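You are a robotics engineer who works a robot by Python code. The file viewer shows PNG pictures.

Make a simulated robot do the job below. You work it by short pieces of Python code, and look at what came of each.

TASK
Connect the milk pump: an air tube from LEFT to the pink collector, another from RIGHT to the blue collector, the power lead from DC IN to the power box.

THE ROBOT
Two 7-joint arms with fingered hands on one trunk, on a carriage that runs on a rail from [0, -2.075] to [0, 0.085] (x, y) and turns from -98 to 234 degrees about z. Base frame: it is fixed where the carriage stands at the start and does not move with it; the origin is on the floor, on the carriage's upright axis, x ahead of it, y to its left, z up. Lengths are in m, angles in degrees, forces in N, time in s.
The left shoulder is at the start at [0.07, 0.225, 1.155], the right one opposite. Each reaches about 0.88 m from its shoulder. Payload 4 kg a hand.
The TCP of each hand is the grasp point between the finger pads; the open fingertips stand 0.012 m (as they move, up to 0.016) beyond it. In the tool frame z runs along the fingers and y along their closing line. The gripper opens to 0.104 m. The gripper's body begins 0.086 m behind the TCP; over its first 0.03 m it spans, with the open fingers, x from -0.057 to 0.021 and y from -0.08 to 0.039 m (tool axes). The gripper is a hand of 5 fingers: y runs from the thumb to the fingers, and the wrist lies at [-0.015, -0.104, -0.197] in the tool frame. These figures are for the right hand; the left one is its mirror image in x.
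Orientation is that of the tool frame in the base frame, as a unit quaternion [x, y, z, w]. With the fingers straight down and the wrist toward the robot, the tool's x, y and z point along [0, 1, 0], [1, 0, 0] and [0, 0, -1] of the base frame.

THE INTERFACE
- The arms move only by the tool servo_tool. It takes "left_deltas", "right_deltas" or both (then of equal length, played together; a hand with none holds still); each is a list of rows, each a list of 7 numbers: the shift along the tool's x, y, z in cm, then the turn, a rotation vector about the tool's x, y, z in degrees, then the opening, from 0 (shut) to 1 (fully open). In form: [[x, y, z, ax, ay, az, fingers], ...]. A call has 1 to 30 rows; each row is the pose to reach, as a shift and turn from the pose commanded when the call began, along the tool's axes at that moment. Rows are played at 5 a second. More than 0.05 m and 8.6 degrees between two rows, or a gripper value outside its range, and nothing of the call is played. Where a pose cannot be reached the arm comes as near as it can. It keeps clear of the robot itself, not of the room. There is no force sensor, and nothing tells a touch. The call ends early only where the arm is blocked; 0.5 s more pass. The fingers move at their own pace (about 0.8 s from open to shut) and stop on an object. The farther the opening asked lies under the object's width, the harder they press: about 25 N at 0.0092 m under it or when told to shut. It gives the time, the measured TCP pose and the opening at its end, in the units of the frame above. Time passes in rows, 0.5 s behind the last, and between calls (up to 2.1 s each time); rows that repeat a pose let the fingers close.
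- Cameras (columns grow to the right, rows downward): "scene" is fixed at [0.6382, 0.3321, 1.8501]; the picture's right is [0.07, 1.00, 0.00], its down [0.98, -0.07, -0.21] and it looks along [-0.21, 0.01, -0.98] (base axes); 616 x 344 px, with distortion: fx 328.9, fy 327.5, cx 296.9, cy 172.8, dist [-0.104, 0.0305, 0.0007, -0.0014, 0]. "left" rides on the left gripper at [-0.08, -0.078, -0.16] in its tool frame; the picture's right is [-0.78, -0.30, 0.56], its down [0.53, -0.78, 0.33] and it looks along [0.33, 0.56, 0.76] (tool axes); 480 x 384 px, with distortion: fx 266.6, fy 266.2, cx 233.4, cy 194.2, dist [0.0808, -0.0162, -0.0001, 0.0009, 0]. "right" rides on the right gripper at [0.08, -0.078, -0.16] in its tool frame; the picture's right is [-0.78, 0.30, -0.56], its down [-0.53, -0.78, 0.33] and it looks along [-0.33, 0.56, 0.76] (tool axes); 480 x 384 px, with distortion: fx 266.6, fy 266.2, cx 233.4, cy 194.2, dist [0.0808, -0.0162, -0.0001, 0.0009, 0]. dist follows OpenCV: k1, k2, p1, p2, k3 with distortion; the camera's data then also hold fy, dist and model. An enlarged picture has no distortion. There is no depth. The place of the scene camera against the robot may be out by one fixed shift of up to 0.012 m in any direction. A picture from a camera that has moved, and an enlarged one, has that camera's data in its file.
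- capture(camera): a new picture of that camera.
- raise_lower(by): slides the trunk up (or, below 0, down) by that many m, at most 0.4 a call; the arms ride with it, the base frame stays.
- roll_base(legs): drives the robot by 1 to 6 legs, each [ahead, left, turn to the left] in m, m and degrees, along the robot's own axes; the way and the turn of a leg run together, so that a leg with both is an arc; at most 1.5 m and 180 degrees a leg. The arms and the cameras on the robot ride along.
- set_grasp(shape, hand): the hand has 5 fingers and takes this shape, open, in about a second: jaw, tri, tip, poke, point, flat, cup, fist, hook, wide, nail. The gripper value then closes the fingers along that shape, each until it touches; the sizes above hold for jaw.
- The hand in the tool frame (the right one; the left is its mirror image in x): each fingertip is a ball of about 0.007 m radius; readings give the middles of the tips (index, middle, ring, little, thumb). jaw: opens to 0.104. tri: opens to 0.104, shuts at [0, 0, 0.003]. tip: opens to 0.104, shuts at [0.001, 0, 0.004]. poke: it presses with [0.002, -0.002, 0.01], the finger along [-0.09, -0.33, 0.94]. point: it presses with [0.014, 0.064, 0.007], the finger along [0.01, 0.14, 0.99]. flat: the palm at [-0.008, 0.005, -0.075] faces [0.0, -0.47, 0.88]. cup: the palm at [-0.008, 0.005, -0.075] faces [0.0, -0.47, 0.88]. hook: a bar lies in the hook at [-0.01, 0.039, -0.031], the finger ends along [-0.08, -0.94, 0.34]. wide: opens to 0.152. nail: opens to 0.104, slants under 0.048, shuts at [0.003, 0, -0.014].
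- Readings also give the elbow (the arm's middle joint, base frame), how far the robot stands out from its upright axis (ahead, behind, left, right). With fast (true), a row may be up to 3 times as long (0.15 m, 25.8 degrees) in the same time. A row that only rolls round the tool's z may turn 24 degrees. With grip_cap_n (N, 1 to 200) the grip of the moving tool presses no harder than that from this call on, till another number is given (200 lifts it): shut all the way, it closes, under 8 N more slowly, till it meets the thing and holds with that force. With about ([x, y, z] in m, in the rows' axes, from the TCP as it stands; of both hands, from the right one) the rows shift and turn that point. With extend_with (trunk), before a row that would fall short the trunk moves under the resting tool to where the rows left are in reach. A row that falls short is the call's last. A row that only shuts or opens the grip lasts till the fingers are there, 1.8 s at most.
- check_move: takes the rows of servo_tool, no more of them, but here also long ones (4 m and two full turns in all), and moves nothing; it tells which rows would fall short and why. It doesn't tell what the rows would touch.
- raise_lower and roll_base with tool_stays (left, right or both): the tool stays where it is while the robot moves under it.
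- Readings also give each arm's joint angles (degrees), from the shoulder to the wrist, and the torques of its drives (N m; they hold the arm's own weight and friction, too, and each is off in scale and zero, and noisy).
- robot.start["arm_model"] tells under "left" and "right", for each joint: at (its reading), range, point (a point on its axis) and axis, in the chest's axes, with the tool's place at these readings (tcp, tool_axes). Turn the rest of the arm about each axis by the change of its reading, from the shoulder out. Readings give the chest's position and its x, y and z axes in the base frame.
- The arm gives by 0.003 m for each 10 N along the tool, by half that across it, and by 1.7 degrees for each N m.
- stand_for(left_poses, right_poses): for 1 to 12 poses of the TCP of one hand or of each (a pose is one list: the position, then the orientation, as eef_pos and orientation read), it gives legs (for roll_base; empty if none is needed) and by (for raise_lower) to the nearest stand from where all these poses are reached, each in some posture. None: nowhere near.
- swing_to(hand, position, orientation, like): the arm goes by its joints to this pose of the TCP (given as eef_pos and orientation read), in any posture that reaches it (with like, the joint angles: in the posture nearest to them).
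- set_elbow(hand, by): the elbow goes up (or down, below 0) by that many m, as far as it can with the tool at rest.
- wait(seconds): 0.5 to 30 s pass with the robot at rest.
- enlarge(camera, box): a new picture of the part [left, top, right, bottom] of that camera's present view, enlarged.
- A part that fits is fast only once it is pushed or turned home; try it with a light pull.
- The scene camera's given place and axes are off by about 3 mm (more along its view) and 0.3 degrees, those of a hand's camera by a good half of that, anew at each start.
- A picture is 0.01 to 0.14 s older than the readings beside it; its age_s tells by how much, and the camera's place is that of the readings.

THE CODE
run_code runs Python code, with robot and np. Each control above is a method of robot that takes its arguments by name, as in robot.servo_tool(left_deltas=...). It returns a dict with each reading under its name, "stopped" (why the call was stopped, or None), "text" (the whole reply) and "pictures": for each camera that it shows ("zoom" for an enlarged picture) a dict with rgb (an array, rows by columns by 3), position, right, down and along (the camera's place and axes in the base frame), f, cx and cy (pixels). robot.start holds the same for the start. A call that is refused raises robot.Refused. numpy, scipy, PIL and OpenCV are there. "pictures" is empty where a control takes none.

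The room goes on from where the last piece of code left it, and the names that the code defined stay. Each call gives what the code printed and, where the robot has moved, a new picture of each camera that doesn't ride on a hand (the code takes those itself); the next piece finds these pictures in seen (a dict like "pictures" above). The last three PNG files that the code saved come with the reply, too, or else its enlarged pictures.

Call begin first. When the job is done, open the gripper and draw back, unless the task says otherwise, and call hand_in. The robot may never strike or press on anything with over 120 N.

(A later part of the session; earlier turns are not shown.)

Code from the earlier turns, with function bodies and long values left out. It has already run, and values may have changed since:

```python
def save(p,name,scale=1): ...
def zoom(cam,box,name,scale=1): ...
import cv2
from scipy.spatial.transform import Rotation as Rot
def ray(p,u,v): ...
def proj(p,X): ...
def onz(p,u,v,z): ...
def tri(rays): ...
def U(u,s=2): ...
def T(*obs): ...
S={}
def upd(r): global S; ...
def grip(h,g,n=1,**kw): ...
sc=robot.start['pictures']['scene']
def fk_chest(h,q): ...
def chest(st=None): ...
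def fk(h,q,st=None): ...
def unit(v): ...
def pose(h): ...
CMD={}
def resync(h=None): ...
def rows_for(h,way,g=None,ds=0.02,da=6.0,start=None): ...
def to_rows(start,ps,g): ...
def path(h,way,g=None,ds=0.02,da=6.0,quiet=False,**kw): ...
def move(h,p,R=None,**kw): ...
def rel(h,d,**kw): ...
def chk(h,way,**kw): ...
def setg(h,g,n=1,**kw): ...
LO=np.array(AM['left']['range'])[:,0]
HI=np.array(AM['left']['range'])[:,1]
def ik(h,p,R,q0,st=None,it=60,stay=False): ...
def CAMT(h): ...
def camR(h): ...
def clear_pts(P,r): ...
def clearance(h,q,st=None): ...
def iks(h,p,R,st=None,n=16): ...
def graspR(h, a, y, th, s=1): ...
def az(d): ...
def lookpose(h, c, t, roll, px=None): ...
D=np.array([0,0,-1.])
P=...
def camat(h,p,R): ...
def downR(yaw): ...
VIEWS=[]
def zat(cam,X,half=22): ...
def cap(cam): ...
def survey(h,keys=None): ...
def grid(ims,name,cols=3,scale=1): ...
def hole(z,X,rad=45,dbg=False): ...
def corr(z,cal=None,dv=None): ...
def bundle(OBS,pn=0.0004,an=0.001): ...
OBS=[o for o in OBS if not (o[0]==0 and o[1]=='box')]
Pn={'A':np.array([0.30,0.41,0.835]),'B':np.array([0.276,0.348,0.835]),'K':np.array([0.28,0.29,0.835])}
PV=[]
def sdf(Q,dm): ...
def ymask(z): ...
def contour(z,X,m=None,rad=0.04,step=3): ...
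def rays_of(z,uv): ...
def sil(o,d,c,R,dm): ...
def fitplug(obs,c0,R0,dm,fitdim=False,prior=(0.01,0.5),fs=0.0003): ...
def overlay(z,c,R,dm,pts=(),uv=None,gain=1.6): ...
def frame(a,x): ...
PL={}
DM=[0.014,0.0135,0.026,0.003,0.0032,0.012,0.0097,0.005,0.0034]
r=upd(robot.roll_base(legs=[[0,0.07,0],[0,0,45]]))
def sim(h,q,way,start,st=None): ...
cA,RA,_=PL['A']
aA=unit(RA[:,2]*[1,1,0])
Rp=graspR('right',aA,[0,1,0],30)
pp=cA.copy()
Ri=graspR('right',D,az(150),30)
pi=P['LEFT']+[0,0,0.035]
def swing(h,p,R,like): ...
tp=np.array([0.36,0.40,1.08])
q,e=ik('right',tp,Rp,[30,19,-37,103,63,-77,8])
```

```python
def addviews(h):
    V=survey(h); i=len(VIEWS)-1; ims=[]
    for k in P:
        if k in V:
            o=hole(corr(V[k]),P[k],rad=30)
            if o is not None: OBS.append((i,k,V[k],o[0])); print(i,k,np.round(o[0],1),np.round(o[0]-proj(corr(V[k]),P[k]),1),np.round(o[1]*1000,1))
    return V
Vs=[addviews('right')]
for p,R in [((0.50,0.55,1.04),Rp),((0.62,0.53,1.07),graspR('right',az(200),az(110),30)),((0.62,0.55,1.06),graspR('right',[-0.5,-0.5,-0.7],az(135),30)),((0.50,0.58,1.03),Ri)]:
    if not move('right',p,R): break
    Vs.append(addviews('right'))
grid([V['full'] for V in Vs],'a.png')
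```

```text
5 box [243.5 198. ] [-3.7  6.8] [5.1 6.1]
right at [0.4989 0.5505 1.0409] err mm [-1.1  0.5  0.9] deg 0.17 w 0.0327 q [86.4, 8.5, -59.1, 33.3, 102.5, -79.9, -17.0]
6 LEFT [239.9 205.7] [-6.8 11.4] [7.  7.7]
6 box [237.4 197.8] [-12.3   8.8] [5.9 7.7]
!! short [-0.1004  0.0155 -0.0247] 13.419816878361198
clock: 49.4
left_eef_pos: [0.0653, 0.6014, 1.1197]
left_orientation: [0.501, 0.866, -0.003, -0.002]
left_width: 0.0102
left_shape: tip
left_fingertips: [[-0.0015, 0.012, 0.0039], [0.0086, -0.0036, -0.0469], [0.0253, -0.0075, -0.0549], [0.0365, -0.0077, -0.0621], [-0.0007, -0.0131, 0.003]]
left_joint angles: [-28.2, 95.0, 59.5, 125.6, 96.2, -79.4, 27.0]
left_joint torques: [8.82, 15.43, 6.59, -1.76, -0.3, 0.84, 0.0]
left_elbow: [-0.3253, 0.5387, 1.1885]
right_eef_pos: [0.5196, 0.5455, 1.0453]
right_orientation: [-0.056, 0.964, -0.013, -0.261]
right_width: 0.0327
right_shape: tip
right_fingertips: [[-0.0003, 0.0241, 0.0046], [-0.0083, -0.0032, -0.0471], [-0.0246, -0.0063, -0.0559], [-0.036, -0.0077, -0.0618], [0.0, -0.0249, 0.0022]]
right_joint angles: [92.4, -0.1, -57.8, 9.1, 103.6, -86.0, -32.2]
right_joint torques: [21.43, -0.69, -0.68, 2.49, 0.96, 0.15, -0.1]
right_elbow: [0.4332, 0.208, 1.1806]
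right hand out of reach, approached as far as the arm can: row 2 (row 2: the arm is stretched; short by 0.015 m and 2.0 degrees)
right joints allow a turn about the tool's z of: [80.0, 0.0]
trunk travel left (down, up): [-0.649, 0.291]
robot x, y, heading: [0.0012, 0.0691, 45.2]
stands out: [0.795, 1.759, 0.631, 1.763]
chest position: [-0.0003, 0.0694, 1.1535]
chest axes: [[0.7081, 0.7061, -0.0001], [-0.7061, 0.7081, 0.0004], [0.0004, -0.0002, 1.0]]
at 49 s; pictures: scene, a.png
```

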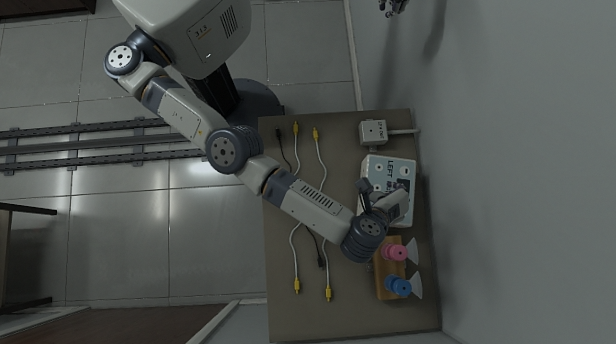

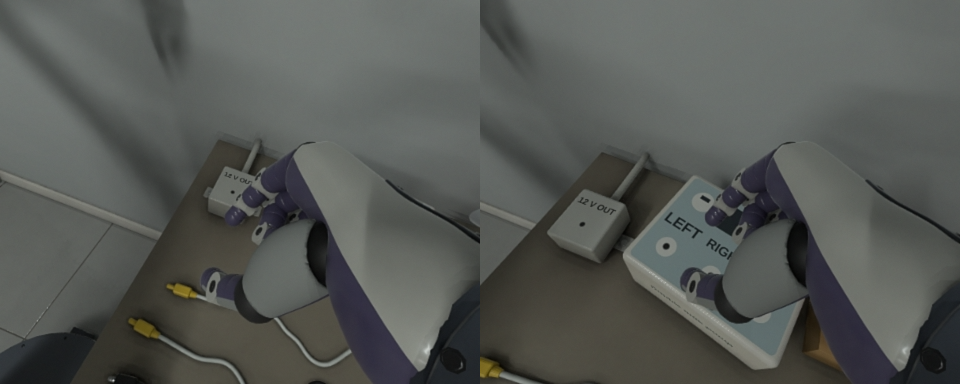

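```python
def ok(h,way):
    w,q=sim(h,S[h+'_joint angles'],way,CMD[h]); print('plan',w,np.round(q)); return w is not None and w[0]>3 and w[1]>0.005
def go(h,way,**kw):
    if not ok(h,way): print('NOT MOVED'); return False
    return path(h,way,**kw)
Vs=[]
for p,R in [((0.53,0.53,1.03),graspR('right',[-0.6,-0.1,-0.8],az(100),30)),((0.60,0.53,1.04),graspR('right',[-0.4,-0.2,-0.9],az(115),30)),((0.50,0.55,1.0),graspR('right',[-0.3,-0.3,-0.9],az(140),30)),((0.42,0.56,0.98),graspR('right',[-0.3,-0.3,-0.9],az(130),30))]:
    if not go('right',[(p,R)]): continue
    Vs.append(addviews('right'))
grid([V['full'] for V in Vs],'a.png',cols=2)
```

```text
plan [26.955  0.162  0.233 63.759] [ 89.  23. -77.  78.  67. -64.  -6.]
right at [0.5305 0.5296 1.0303] err mm [ 0.5 -0.4  0.3] deg 0.43 w 0.0327 q [89.3, 23.4, -78.7, 78.4, 66.5, -62.7, -4.8]
7 DC [223.1 206.8] [-24.8   2. ] [5.1 6.8]
7 blue [237.4 206.4] [-10.4   2.3] [2.8 8.9]
plan [47.577  0.195  0.262 54.245] [ 88.  27. -76.  71.  76. -54. -37.]
right at [0.6012 0.5304 1.041 ] err mm [1.2 0.4 1. ] deg 0.47 w 0.0327 q [87.7, 26.7, -75.8, 70.7, 74.9, -54.7, -37.3]
8 blue [235.1 210.5] [-17.   12.8] [2.9 8.9]
plan [48.857  0.184  0.262 50.75 ] [ 80.  26. -73.  78.  87. -51. -59.]
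right at [0.4995 0.5504 0.9996] err mm [-0.5  0.4 -0.4] deg 0.12 w 0.0327 q [81.9, 25.9, -74.0, 77.4, 88.4, -50.6, -58.4]
plan [43.533  0.164  0.251 49.254] [ 84.  21. -82.  88.  66. -52. -26.]
right at [0.4192 0.56   0.9809] err mm [-0.8  0.   0.9] deg 0.33 w 0.0327 q [83.6, 20.4, -80.8, 88.2, 65.8, -52.3, -26.5]
10 LEFT [220.8 196.3] [-26.    6.4] [4.6 7.9]
10 RIGHT [220.5 208.3] [-25.1  13.3] [4.5 9.3]
at 56 s; pictures: scene, a.png
```

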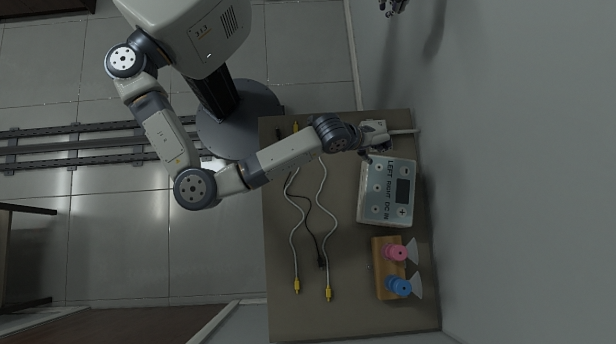

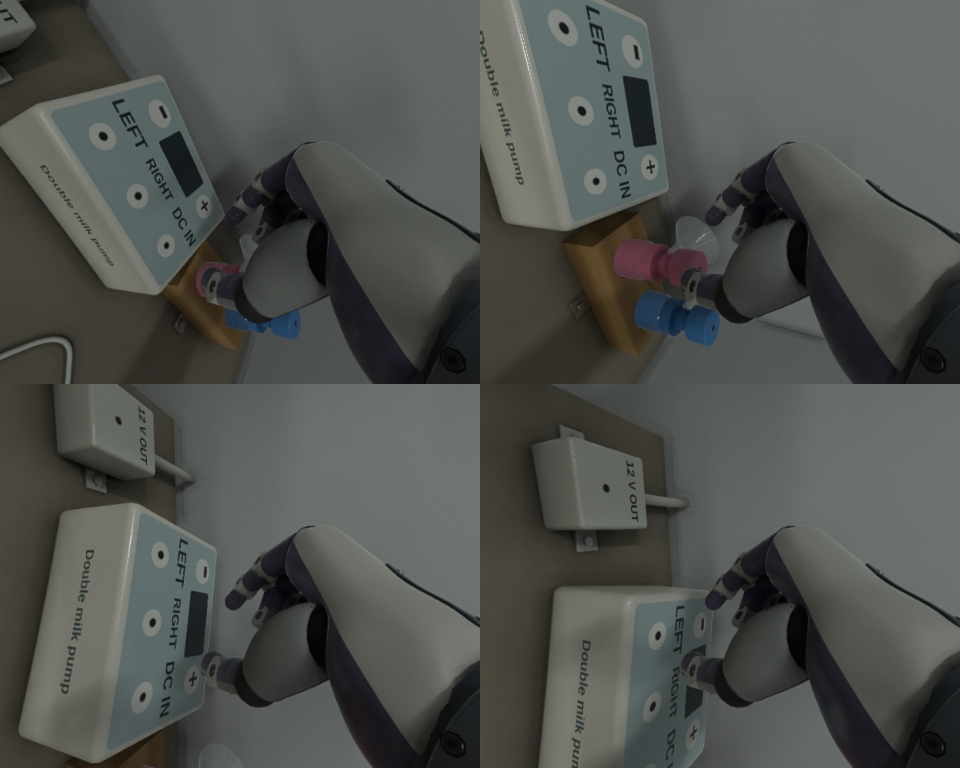

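```python
OBS=[o for o in OBS if o[0]<5]
for i in range(5,len(VIEWS)):
    V=VIEWS[i]
    for k in ('LEFT','RIGHT','DC','box','blue'):
        if k in V and not (i in(5,6) and k in('RIGHT','DC','blue')) and not (i>=9 and k=='blue') and not(i==5 and k=='LEFT'):
            o=hole(corr(V[k]),P[k],rad=60)
            if o is not None: OBS.append((i,k,V[k],o[0])); print(i,k,np.round(o[0],1),np.round(o[0]-proj(corr(V[k]),P[k]),1),np.round(o[1]*1000,1))
bundle(OBS)
```

```text
5 box [243.5 198. ] [-3.7  6.8] [5.1 6.1]
6 LEFT [239.8 205.8] [-6.9 11.5] [7.  7.8]
6 box [237.4 197.9] [-12.3   8.8] [5.9 7.8]
7 LEFT [208.9 199.3] [-39.1  -8.5] [7.2 9. ]
7 RIGHT [214.1 202.8] [-30.9  -2.1] [6.7 7.8]
7 DC [223.1 206.7] [-24.8   2. ] [5.1 6.9]
7 blue [237.4 206.3] [-10.4   2.2] [2.8 9. ]
8 LEFT [203.1 177.3] [-46.3 -18.7] [ 7.1 12. ]
8 RIGHT [207.  197.4] [-40.   -7.1] [7.  9.3]
8 DC [214.  199.4] [-35.2   0.9] [6. 7.]
8 blue [235.1 210.5] [-17.   12.8] [2.9 8.9]
9 LEFT [207.2 197.2] [-30.8  -5.9] [5.  7.7]
9 RIGHT [205.9 200.7] [-31.4   4.4] [5.2 7.9]
9 DC [201.9 211.2] [-31.8  16.2] [4.7 8.3]
9 box [206.5 176.3] [-39.6 -25.8] [5.1 9.5]
10 LEFT [220.8 196.3] [-26.    6.4] [4.6 7.8]
10 RIGHT [220.5 208.3] [-25.1  13.3] [4.5 9.3]
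10 box [203.5 174.9] [-34.8  -9.4] [5.5 7.7]
rms 0.3070311548026933
DC [0.5646 0.5568 0.9179] [0.5 0.6 0.7]
LEFT [0.4433 0.5811 0.9183] [0.5 0.6 0.6]
RIGHT [0.5039 0.569  0.9181] [0.5 0.6 0.6]
blue [0.7782 0.595  0.9804] [0.8 0.8 0.9]
box [0.3147 0.5824 0.8716] [0.6 0.6 0.7]
pink [0.6886 0.595  0.9805] [0.6 0.7 0.8]
left [ 0.0004 -0.0011  0.0025 -0.0013 -0.0021 -0.0031]
right [ 0.0002  0.0002  0.0051 -0.0018  0.0018  0.001 ]
scene [-0.0019  0.0014  0.0037 -0.0024 -0.0019 -0.0028]
[[-0.43 -0.5  -0.22 -1.18  1.07 -0.51]
 [ 0.27  0.27  0.25  0.44 -1.45  1.31]
 [ 0.29  0.   -0.2   0.05 -0.17 -0.66]
 [ 0.19 -0.58  0.43 -0.9  -0.54 -0.37]
 [-0.24  0.63 -0.38  0.77  0.94  0.67]
 [-0.25  0.09  0.1   0.38  0.63  0.36]
 [-0.14 -0.05 -0.02 -0.18  0.08  0.34]
 [ 0.7  -0.14  0.24  0.12 -0.8  -1.42]
 [-0.08  0.16  0.24  0.24 -0.57  1.38]
 [ 0.05  0.66 -0.55  0.3   0.35 -0.85]
 [-0.36 -0.53  0.12 -0.42  0.47  0.11]]
at 56 s; pictures: none, as the robot has not moved
```

```python
for k,a in (('A',[-1,-0.07,0]),('B',[-1,0.07,0])):
    obs=[(V[k],contour(V[k],Pn[k])) for V in PV if k in V]
    PL[k]=fitplug(obs,PL[k][0],frame(a,[0,1,0]),DM)
def handpts(h,p,R):
    s=1 if h=='right' else -1
    Q=np.array([[0,0.01,0.004],[0,-0.01,0.004],[-0.045,0.025,-0.04],[-0.01,0.03,-0.025],[0.01,0.04,-0.06],[-0.045,0.02,-0.08],[0.01,-0.045,-0.06],[0.01,-0.06,-0.11],[-0.045,-0.04,-0.12]])*[s,1,1]
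    return p+Q@R.T
def viewsearch(h,cs,t,rolls=range(-180,180,30),px=None):
    out=[]
    for c in cs:
        for ro in rolls:
            p,R=lookpose(h,np.array(c,float),t,ro,px)
            hc=clear_pts(handpts(h,p,R),0.012)
            if hc<0.02: continue
            q,e=ik(h,p,R,S[h+'_joint angles'])
            if e>1e-3: continue
            cl,b=clearance(h,q); m=np.minimum(q-LO,HI-q).min()
            if m>8 and cl>0.02 and b>0.02: out.append((c,ro,p,R,q)); print(len(out)-1,c,ro,'tcp',np.round(p,3),'q',np.round(q),'m',round(m),'cl',round(hc,3),round(cl,3),round(b,3))
    return out
o=viewsearch('left',[(0.02,0.48,0.95),(0.05,0.52,0.98)],np.array([0.30,0.41,0.83]))
o2=viewsearch('left',[(0.15,0.56,1.02),(0.2,0.6,1.05)],P['LEFT'])
```

```text
fit: median |res| mm 0.164 c [0.304  0.412  0.8258] axis [-0.9975 -0.0703  0.0081] xdir [-0.0702  0.9974  0.0184]
fit: median |res| mm 0.134 c [0.279  0.349  0.8253] axis [-0.998   0.0637 -0.004 ] xdir [0.0636 0.9978 0.019 ]
0 (0.02, 0.48, 0.95) -90 tcp [0.142 0.377 0.837] q [-28.  66. -23. 131.  99.  -9.  57.] m 13 cl 0.058 0.193 0.091
1 (0.02, 0.48, 0.95) -60 tcp [0.139 0.413 0.811] q [-26.  60. -16. 123. 111. -20.  16.] m 21 cl 0.059 0.185 0.128
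2 (0.02, 0.48, 0.95) -30 tcp [0.147 0.456 0.804] q [-18.  59. -15. 118. 113. -27. -12.] m 26 cl 0.05 0.149 0.152
3 (0.02, 0.48, 0.95) 60 tcp [0.201 0.523 0.89 ] q [-53. 122.  12. 124.  75.  25. -23.] m 13 cl 0.049 0.087 0.151
at 56 s; pictures: none, as the robot has not moved
```

```python
cA,RA,_=PL['A']; aA=unit(RA[:,2]*[1,1,0])
Rp=graspR('right',aA,[0,1,0],30)
def pinch(h):
    f=np.array(S[h+'_fingertips']); p,R=pose(h); return p+R@f[0],p+R@f[4]
PC=np.array([0.0007,-0.0004,0.003])
def tcp_for(c,R,h='right'): return np.array(c)-R@(PC*[1 if h=='right' else -1,1,1])
go('right',[((0.34,0.44,0.97),Rp),(tcp_for(cA+[0,0,0.035],Rp),Rp)])
VL0=lookpose('left',np.array([0.02,0.48,0.96]),np.array([0.30,0.41,0.83]),-30)
go('left',[((0.09,0.53,0.98),Rot.from_rotvec(0.5*Rot.from_matrix(VL0[1]@CMD['left'][1].T).as_rotvec()).as_matrix()@CMD['left'][1]),VL0])
zl=zat('left',cA+[0,0,0.02],50); zr=zat('right',cA+[0,0,0.015],70)
grid([cap('left'),cap('right'),overlay(zl,cA,RA,DM,pinch('right')),overlay(zr,cA,RA,DM,pinch('right'))],'a.png',cols=2,scale=1.5)
o2=viewsearch('left',[(0.10,0.55,1.02),(0.1,0.6,1.05)],P['LEFT'])
```

```text
plan [39.044  0.117  0.22  49.508] [ 61.  36. -75. 105.  83. -50.  21.]
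right at [0.307  0.4119 0.8603] err mm [ 0.9 -0.6 -2.7] deg 0.2 w 0.0327 q [61.8, 35.9, -76.1, 104.5, 83.7, -48.7, 20.4]
plan [ 8.722  0.122  0.151 15.932] [-18.  63. -16. 120. 113. -25.  -9.]
left at [0.1423 0.4564 0.8105] err mm [-0.7 -0.8  0.3] deg 0.21 w 0.0102 q [-19.0, 59.9, -13.1, 119.1, 108.9, -27.5, -6.9]
0 (0.1, 0.55, 1.02) -90 tcp [0.26  0.494 0.923] q [ 41.  69. -77. 128. 153.  22.  32.] m 11 cl 0.031 0.114 0.168
1 (0.1, 0.55, 1.02) 0 tcp [0.243 0.612 0.903] q [ 13.  59. -24. 110.  87. -21.   4.] m 34 cl 0.029 0.065 0.24
2 (0.1, 0.55, 1.02) 30 tcp [0.25  0.642 0.936] q [ 20.  58. -23. 110.  85. -27. -21.] m 34 cl 0.045 0.049 0.24
3 (0.1, 0.55, 1.02) 60 tcp [0.262 0.65  0.978] q [ 29.  60. -28. 113.  79. -30. -39.] m 31 cl 0.063 0.059 0.24
4 (0.1, 0.55, 1.02) 90 tcp [0.275 0.636 1.018] q [ 37.  62. -34. 119.  69. -32. -52.] m 25 cl 0.089 0.091 0.24
5 (0.1, 0.55, 1.02) 120 tcp [0.286 0.603 1.045] q [ 44.  62. -42. 126.  55. -35. -65.] m 18 cl 0.12 0.102 0.229
6 (0.1, 0.55, 1.02) 150 tcp [0.292 0.56  1.052] q [ 48.  62. -51. 133.  39. -37. -79.] m 11 cl 0.147 0.098 0.192
7 (0.1, 0.6, 1.05) -120 tcp [0.256 0.506 0.98 ] q [ 16.  65. -34. 131.  55. -26. 160.] m 12 cl 0.077 0.12 0.193
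8 (0.1, 0.6, 1.05) -90 tcp [0.242 0.522 0.941] q [ 19.  70. -42. 124.  67. -15. 117.] m 20 cl 0.051 0.12 0.223
9 (0.1, 0.6, 1.05) -60 tcp [0.234 0.557 0.915] q [ 15.  66. -34. 115.  96. -19.  56.] m 29 cl 0.04 0.09 0.259
10 (0.1, 0.6, 1.05) -30 tcp [0.233 0.6   0.908] q [ 15.  60. -24. 106. 102. -31.  18.] m 38 cl 0.037 0.042 0.278
11 (0.1, 0.6, 1.05) 90 tcp [0.285 0.66  1.033] q [ 41.  54. -26. 108.  88. -49. -75.] m 36 cl 0.064 0.038 0.284
12 (0.1, 0.6, 1.05) 120 tcp [0.293 0.625 1.06 ] q [ 45.  57. -33. 116.  82. -46. -93.] m 28 cl 0.097 0.085 0.266
13 (0.1, 0.6, 1.05) 150 tcp [0.294 0.582 1.067] q [  47.   62.  -41.  125.   73.  -40. -110.] m 19 cl 0.142 0.097 0.234
at 65 s; pictures: scene, a.png
```

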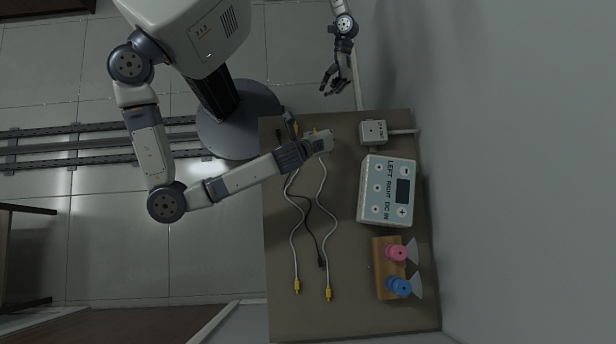

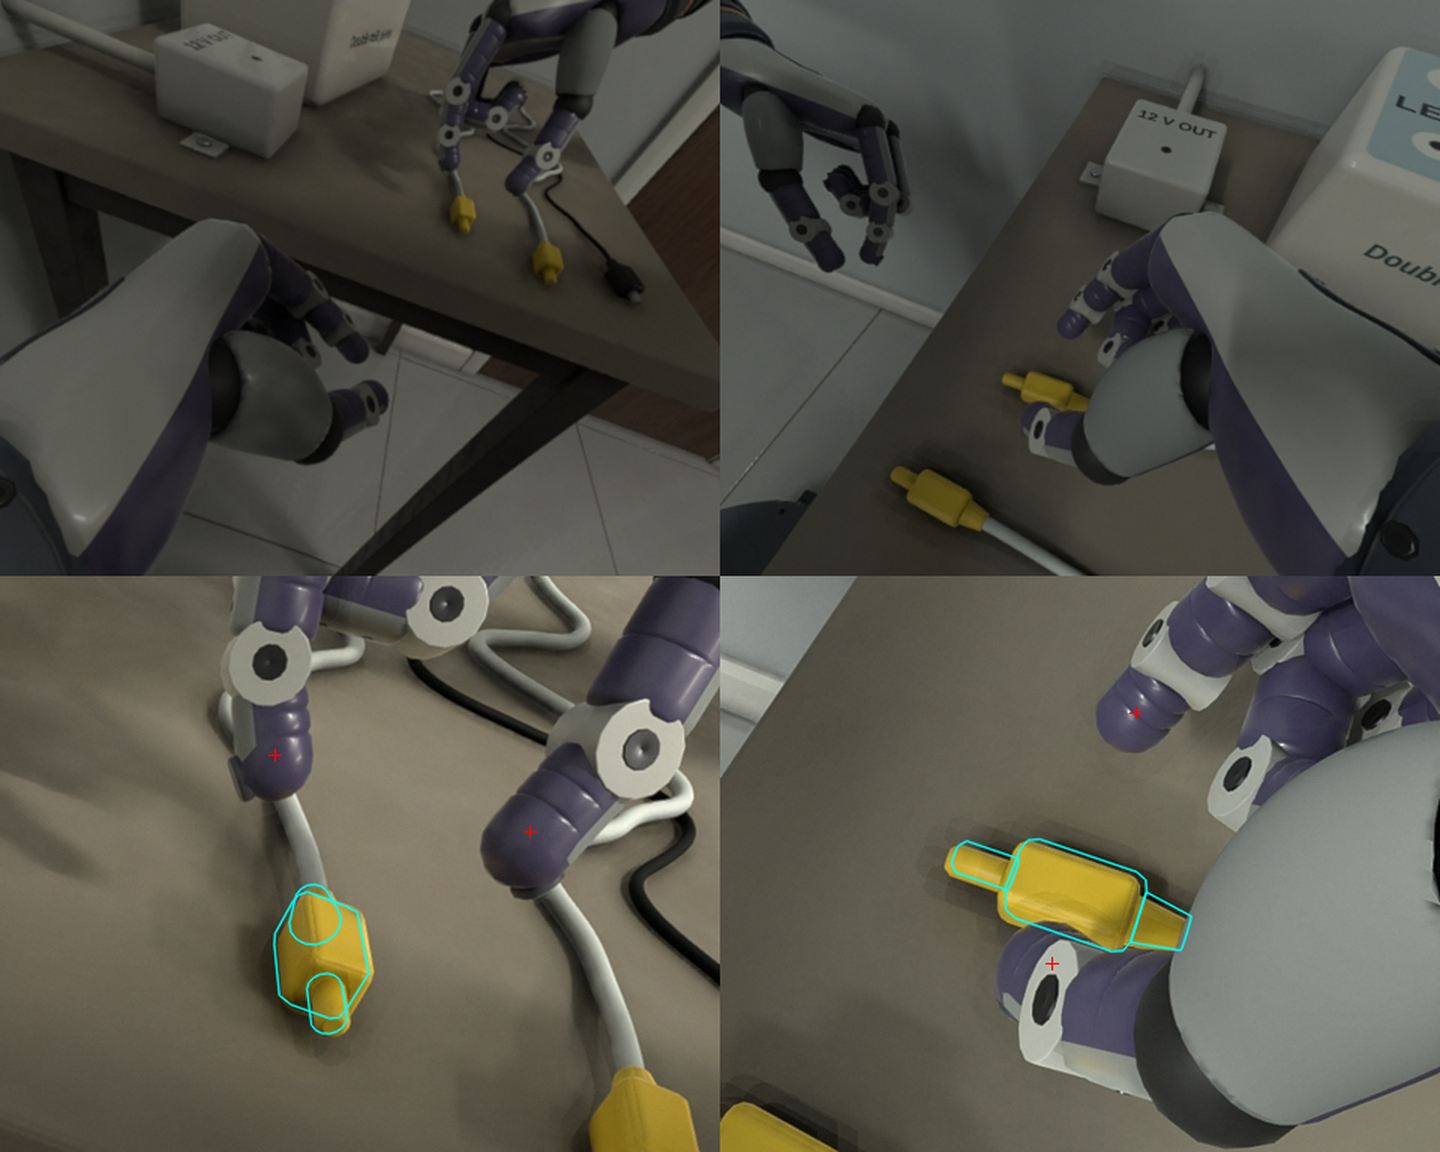

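```python
def descend(h,n,step=0.001,thr=0.0012,d=None):
    d=D if d is None else d
    e0=(pose(h)[0]-CMD[h][0])@-d
    for i in range(n):
        rel(h,d*step,quiet=True); e=pose(h)[0]-CMD[h][0]; a,b=pinch(h)
        print(i,'tcp',pose(h)[0],'err',np.round(e*1000,1),'tips z',round(a[2],4),round(b[2],4),'tq',S[h+'_joint torques'][:6])
        if e@-d-e0>thr: print('contact'); return True
    return False
setg('right',0.28)
move('right',tcp_for(cA+[-0.0005,0,0.010],Rp),Rp,ds=0.008)
descend('right',7)
def look2(X,c=None,R=None,hl=45,hr=70,name='a.png',h='right',extra=()):
    zl=zat('left',X,hl); zr=zat('right',X,hr); pts=list(pinch(h))+list(extra)
    grid([cap('left'),cap('right')]+[overlay(z,c,R,DM,pts) for z in (zl,zr) if z is not None],name,cols=2,scale=1.5); return zl,zr
look2(cA+[0,0,0.005]);
```

```text
right width 0.0276 [[0.0, 0.019, 0.0046], [0.0, -0.0198, 0.0014]]
right at [0.3074 0.4129 0.8368] err mm [ 1.8  0.4 -1.2] deg 0.2 w 0.0271 q [59.4, 35.4, -76.9, 102.6, 82.7, -46.9, 18.3]
0 tcp [0.3064 0.4127 0.8366] err [ 0.8  0.2 -0.4] tips z 0.8325 0.8343 tq [13.58, 0.52, 3.99, 2.61, 0.24, 0.88]
1 tcp [0.3071 0.4125 0.8363] err [ 1.5 -0.   0.3] tips z 0.8322 0.834 tq [13.75, 0.42, 4.3, 2.31, 0.23, 0.84]
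contact
at 68 s; pictures: scene, a.png
```

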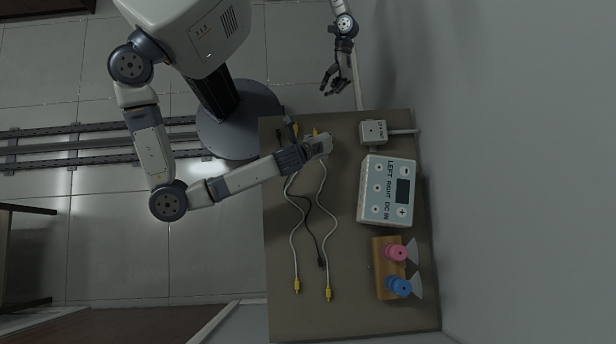

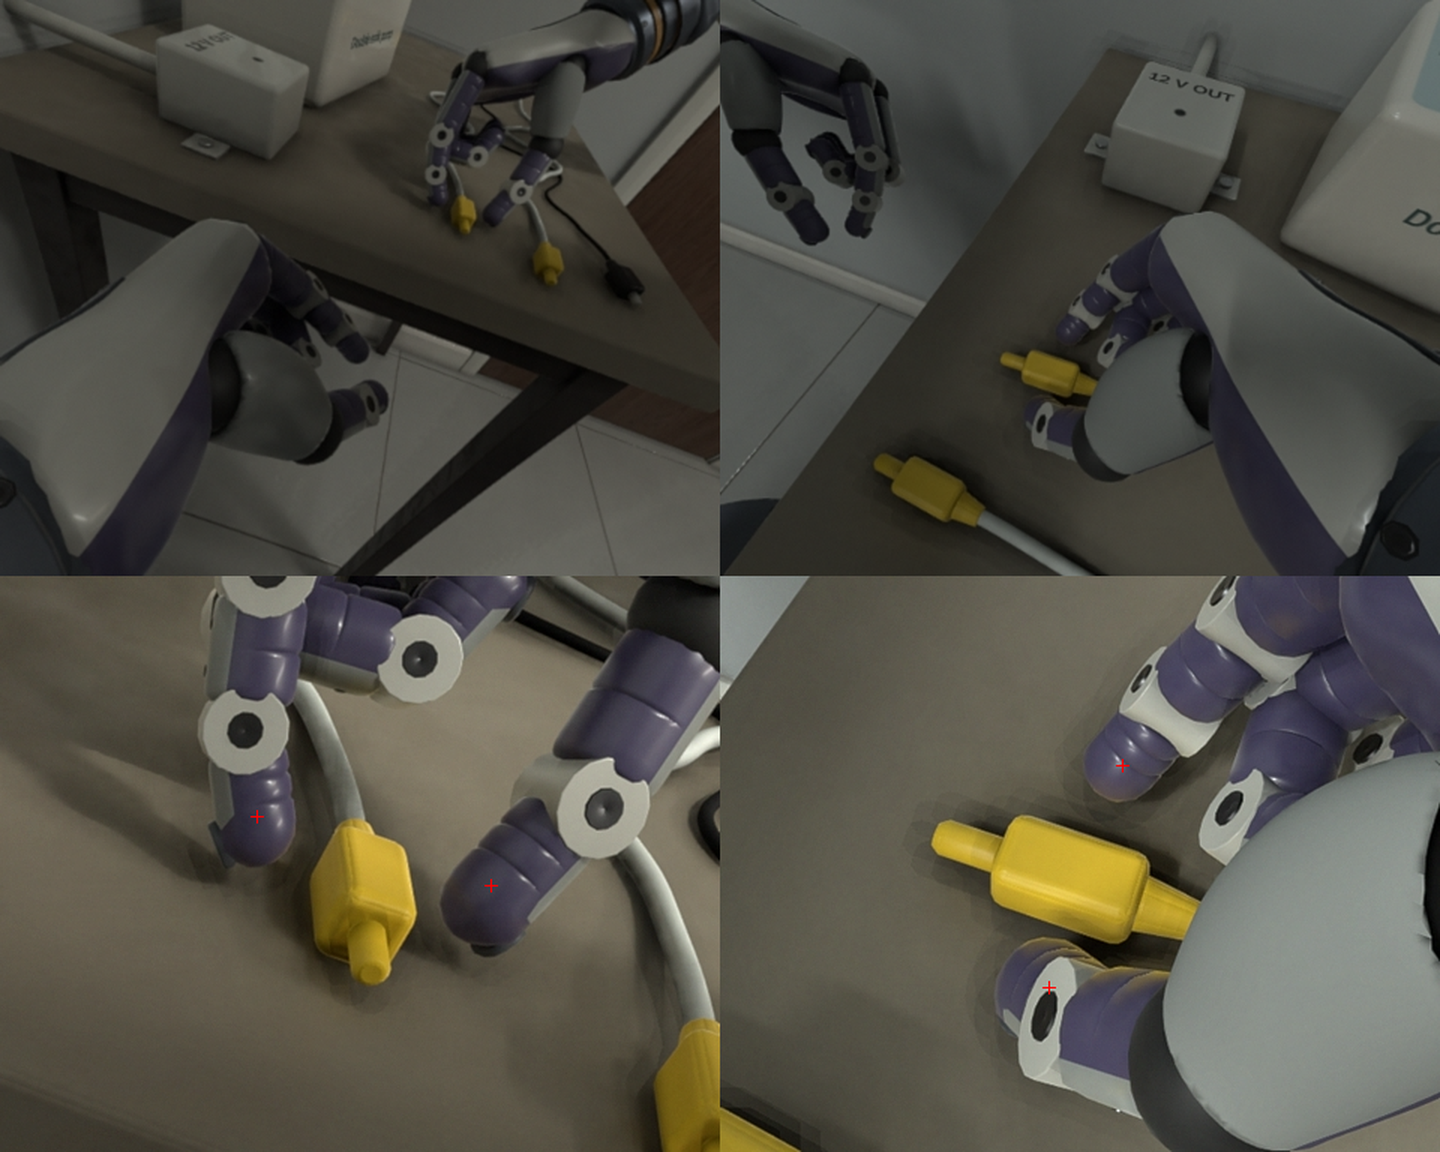

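```python
descend('right',7,thr=0.0017)
look2(cA+[0,0,0.005]);
```

```text
0 tcp [0.3076 0.4128 0.8348] err [ 2.   0.3 -0.2] tips z 0.8307 0.8325 tq [13.8, 0.39, 3.98, 2.38, 0.24, 0.84]
1 tcp [0.3072 0.4132 0.8338] err [ 1.6  0.7 -0.2] tips z 0.8297 0.8315 tq [13.54, 0.23, 4.35, 2.45, 0.24, 0.88]
2 tcp [0.3072 0.4133 0.8333] err [1.6 0.8 0.3] tips z 0.8292 0.831 tq [13.42, 0.26, 3.95, 2.13, 0.19, 0.72]
3 tcp [0.3075 0.4126 0.8313] err [ 1.9  0.1 -0.7] tips z 0.8272 0.829 tq [13.36, 0.21, 3.37, 2.04, 0.21, 0.56]
4 tcp [0.3078 0.4126 0.8312] err [2.2 0.1 0.2] tips z 0.8271 0.829 tq [11.89, 0.72, 3.2, 2.09, 0.08, 0.52]
5 tcp [0.3078 0.4124 0.8309] err [ 2.2 -0.1  0.9] tips z 0.8268 0.8289 tq [11.61, 0.78, 1.8, 2.31, 0.11, 0.17]
6 tcp [0.308  0.4127 0.8311] err [2.4 0.2 2.1] tips z 0.8282 0.8291 tq [11.1, 0.24, 0.82, 1.38, 0.04, -0.07]
contact
at 70 s; pictures: scene, a.png
```

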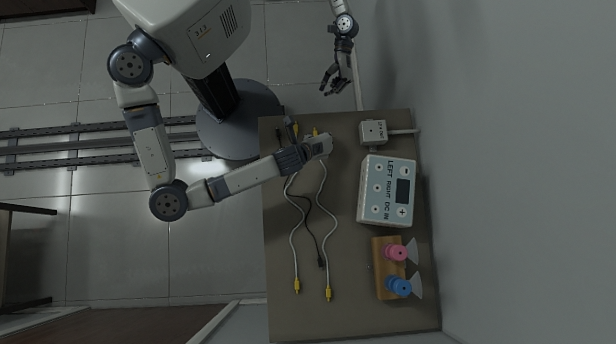

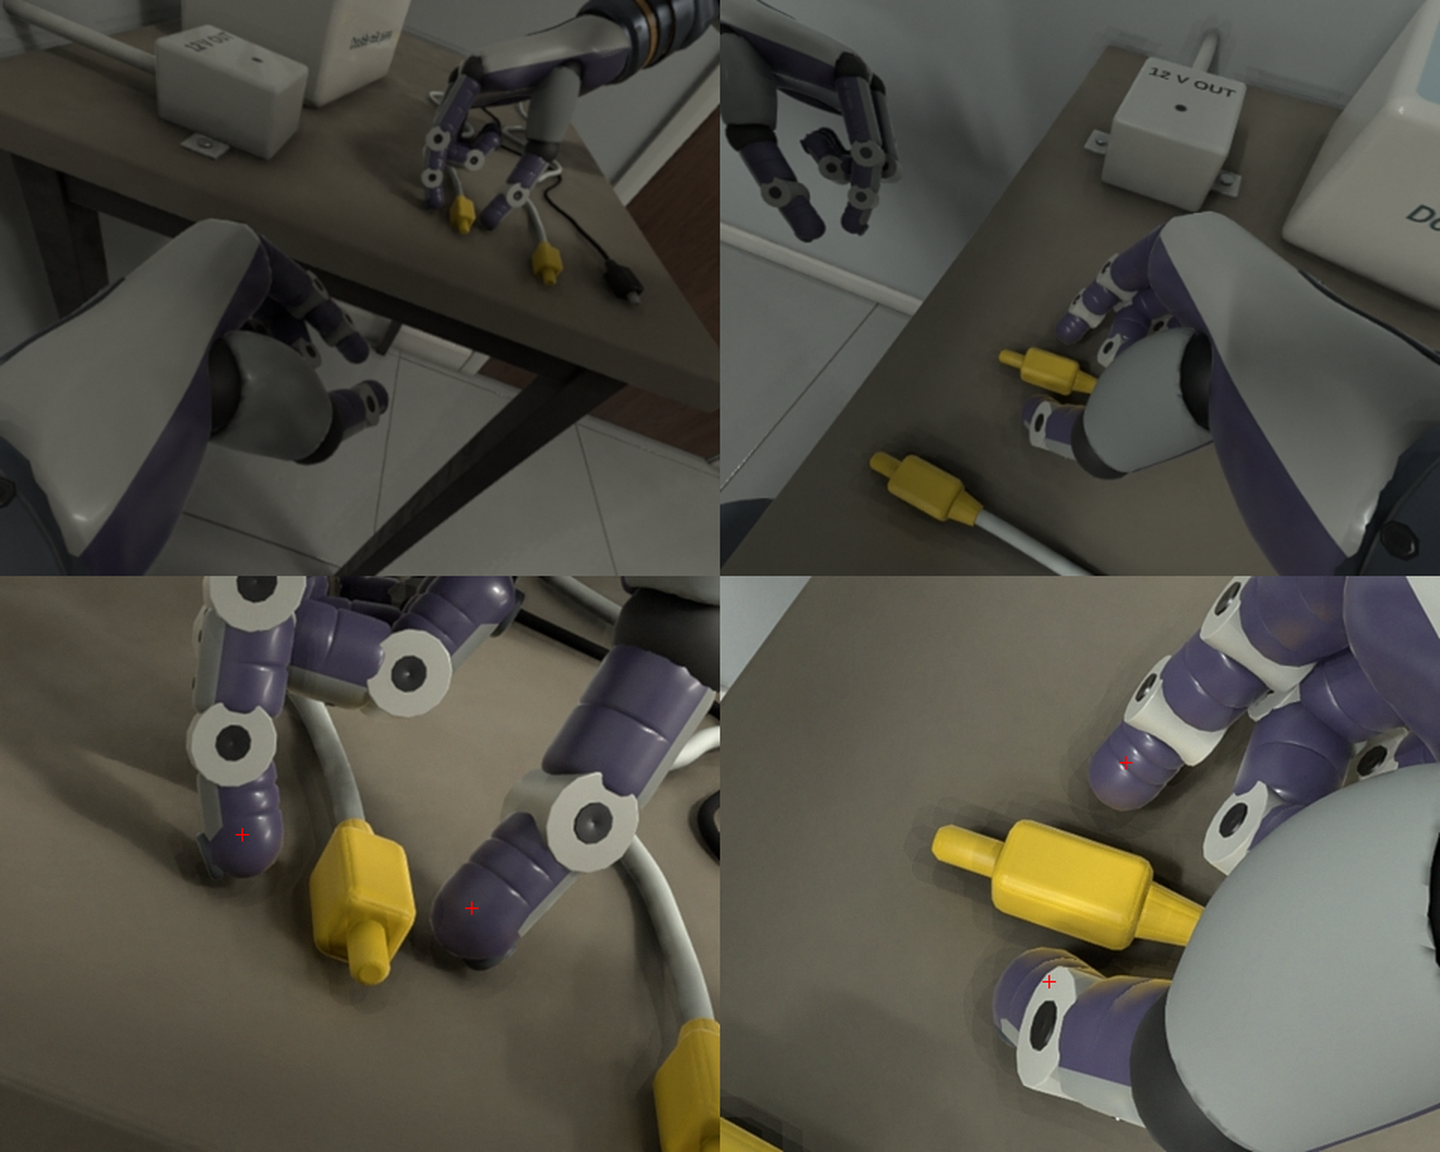

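```python
rel('right',[-0.002,-0.0005,0.0028])
setg('right',0.17); setg('right',0.0,2,grip_cap_n=25)
print(pose('right')[0],S['right_joint torques'])
look2(cA+[0,0,0.005]);
```

```text
right at [0.3056 0.4121 0.8329] err mm [2.  0.1 1.1] deg 0.4 w 0.0282 q [59.0, 35.1, -77.1, 102.4, 82.2, -46.8, 18.4]
right width 0.019 [[0.0013, 0.0131, 0.0034], [0.0006, -0.0141, 0.0021]]
right width 0.0142 [[0.0002, 0.0118, 0.0028], [0.0011, -0.0128, 0.002]]
[0.3047 0.413  0.8318] [12.81, 0.97, 3.47, 2.39, 0.07, 0.7, -0.09]
at 73 s; pictures: scene, a.png
```

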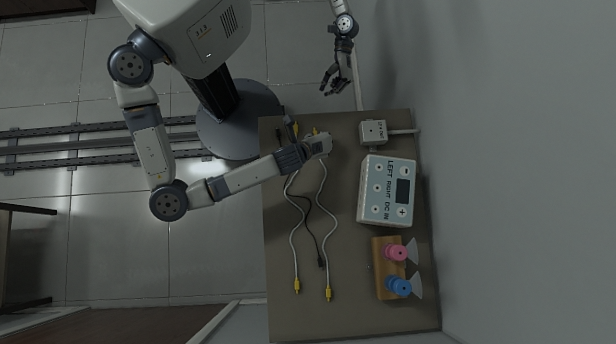

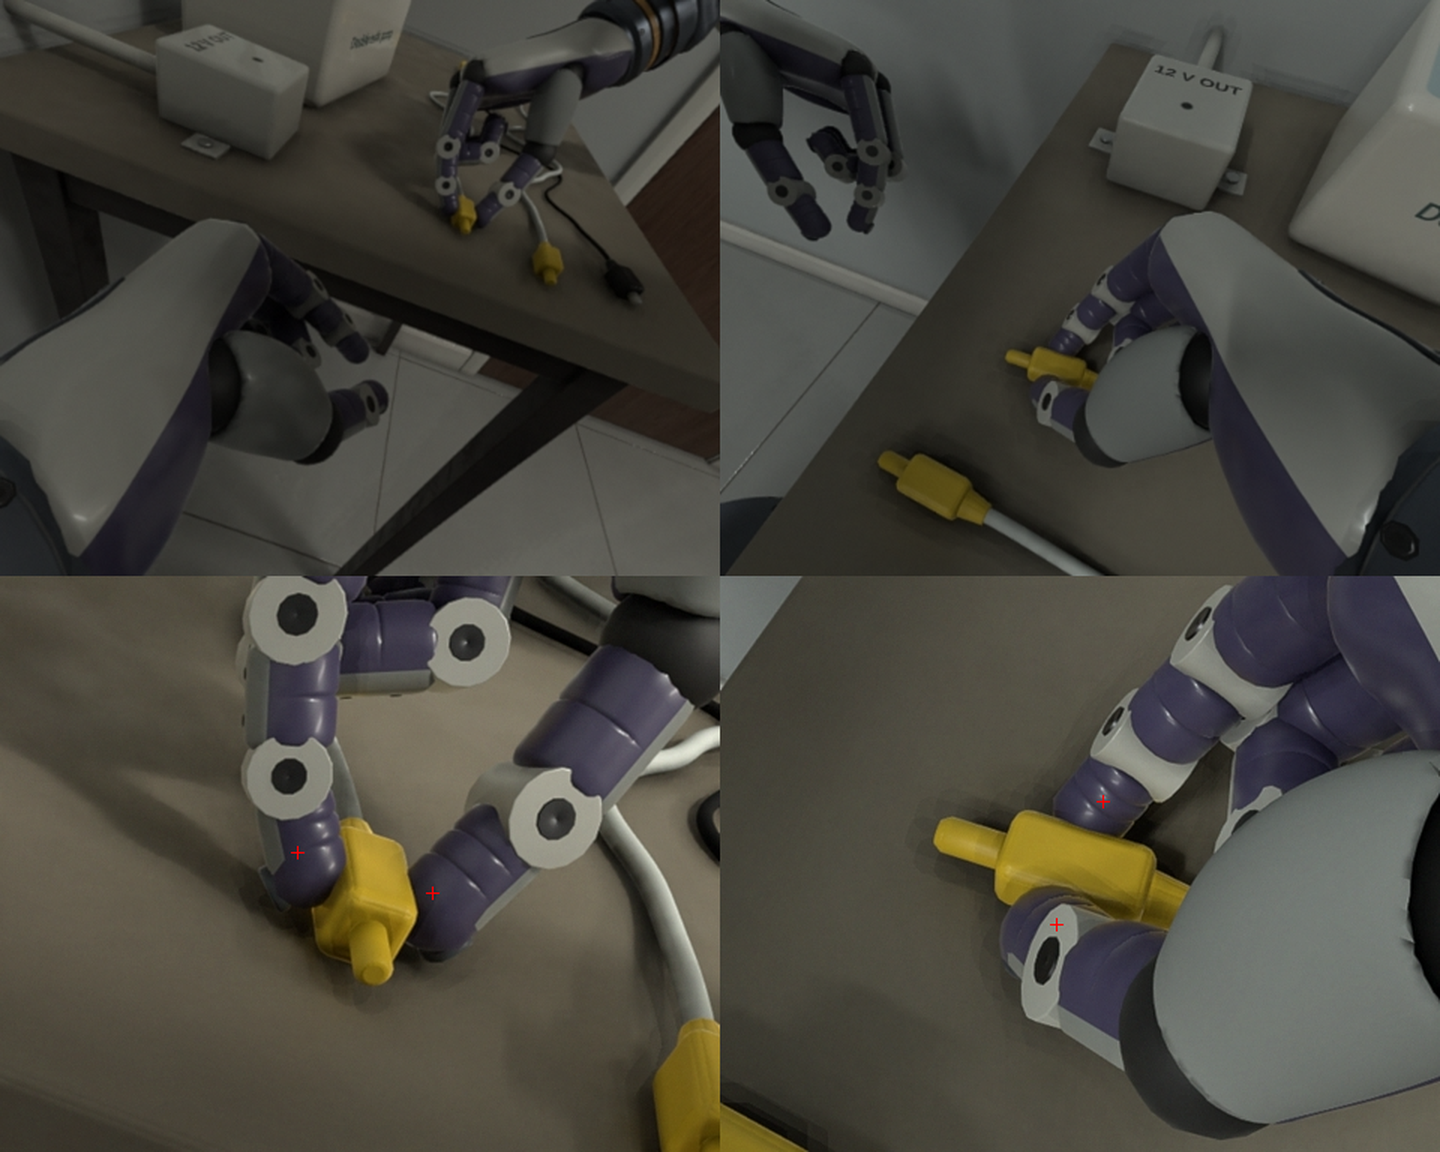

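```python
rel('right',[0.005,0,0.05],ds=0.008)
def inhand(h,c_t,R_t,cams=('left','right'),name='a.png',halves=None,mask=None,dm=None,extra=()):
    dm=DM if dm is None else dm
    p,R=pose(h); c0=p+R@c_t; obs=[]
    for cam in cams:
        dist=np.linalg.norm(c0-(sc['position'] if cam=='scene' else camat(cam,*pose(cam))['position']))
        z=zat(cam,c0+R@R_t[:,2]*0.008,max(30,266*0.04/dist))
        if z is not None: obs.append((z,contour(z,c0,None if mask is None else mask(z))))
    c,Rr,_=fitplug(obs,c0,R@R_t,dm)
    tip=c+Rr[:,2]*(dm[2]/2+dm[5])
    grid([overlay(z,c,Rr,dm,[tip]+list(extra),uv) for z,uv in obs]+[z['rgb'] for z,uv in obs],name,cols=len(obs),scale=1.5)
    ct,Rt=R.T@(c-p),R.T@Rr
    print('in hand c',np.round(ct*1000,1),'axis',Rt[:,2],'theta',round(np.degrees(np.arctan2(Rt[2,2],abs(Rt[0,2]))),1),'tip_t',np.round(R.T@(tip-p)*1000,1),'tip',tip)
    return ct,Rt,obs
ct,Rt,obs=inhand('right',np.array([0,0,0.005]),Rp.T@RA)
```

```text
right at [0.3089 0.4115 0.8813] err mm [ 0.3 -0.5 -0.5] deg 0.45 w 0.0152 q [62.8, 36.2, -74.4, 105.5, 84.4, -51.0, 21.6]
fit: median |res| mm 0.605 c [0.3077 0.4124 0.8751] axis [-0.9892 -0.1385  0.0475] xdir [-0.1281  0.9757  0.1775]
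in hand c [-2.1  1.   5.9] axis [ 0.8899 -0.0701  0.4507] theta 26.9 tip_t [20.1 -0.8 17.2] tip [0.283  0.4089 0.8763]
at 75 s; pictures: scene, a.png
```

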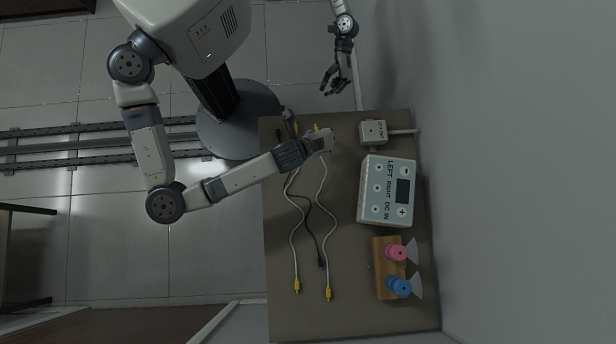

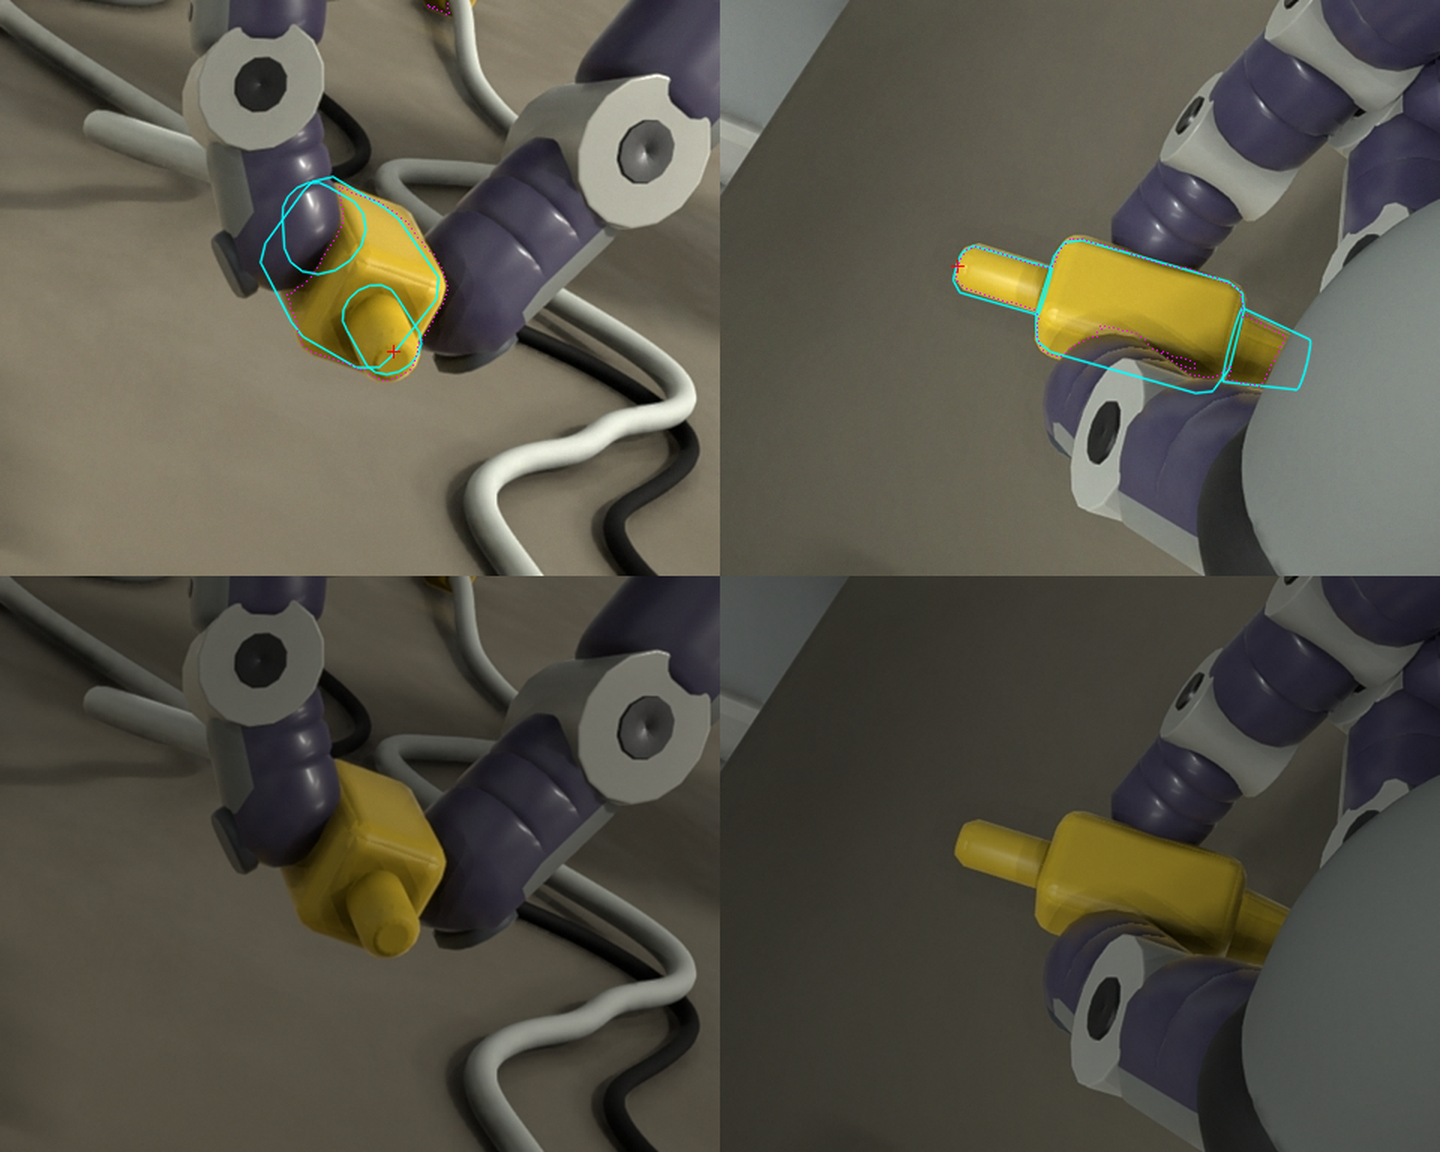

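```python
def contour(z,X,m=None,rad=0.04,step=2):
    m=ymask(z) if m is None else m
    zz=corr(z); u,v=proj(zz,X); r=zz['f']*rad/((np.array(X)-zz['position'])@zz['along'])
    cs,_=cv2.findContours(m,cv2.RETR_EXTERNAL,cv2.CHAIN_APPROX_NONE)
    cs=[c[:,0,:] for c in cs if cv2.contourArea(c)>40]
    if not cs: return np.zeros((0,2))
    c=np.vstack(cs).astype(float)[::step]
    im=cv2.GaussianBlur(z['rgb'].astype(np.float32),(0,0),1.5)
    pur=((im[...,2]>im[...,1]*1.06+1)&(im[...,0]>im[...,1]*0.98)).astype(np.uint8)
    pur=cv2.morphologyEx(pur,cv2.MORPH_OPEN,np.ones((5,5),np.uint8))
    dp=cv2.distanceTransform(1-pur,cv2.DIST_L2,3)
    k=(np.hypot(c[:,0]-u,c[:,1]-v)<r)&(c[:,0]>1)&(c[:,1]>1)&(c[:,0]<m.shape[1]-2)&(c[:,1]<m.shape[0]-2)&(dp[c[:,1].astype(int),c[:,0].astype(int)]>r/rad*0.003)
    return c[k]
VL1=lookpose('left',np.array([0.10,0.54,1.02]),P['LEFT'],45)
go('left',[((0.14,0.52,0.95),lookpose('left',np.array([0.02,0.5,1.02]),P['LEFT'],0)[1]),VL1])
Ri=graspR('right',D,az(150),29)
Rm=graspR('right',[-0.7,0,-0.7],az(95),30)
go('right',[((0.36,0.44,0.95),Rm),((0.42,0.52,0.98),graspR('right',[-0.2,-0.2,-1],az(135),30)),(P['LEFT']+[0,-0.003,0.05],Ri)],ds=0.015,da=5)
ct,Rt,obs=inhand('right',ct,Rt,extra=[P['LEFT']])
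grid([cap('left'),cap('right')],'b.png',scale=1.5)
```

```text
plan [1.    0.062 0.114 4.499] [-65. 113.  41. 113. 104.  12. -26.]
NOT MOVED
plan [28.611  0.122  0.179 13.537] [  88.   28. -100.   90.   61.  -14.  -42.]
right at [0.4442 0.5785 0.9684] err mm [0.9 0.4 0.1] deg 0.34 w 0.0153 q [88.2, 27.8, -100.2, 90.3, 60.3, -13.7, -41.8]
fit: median |res| mm 0.928 c [0.4427 0.5916 0.9645] axis [ 0.0697 -0.2053 -0.9762] xdir [-0.9868  0.1293 -0.0977]
in hand c [-1.7  7.8 11.2] axis [ 0.9245 -0.1578  0.3469] theta 20.6 tip_t [21.4  3.9 19.8] tip [0.4445 0.5865 0.9401]
at 84 s; pictures: scene, a.png, b.png
```

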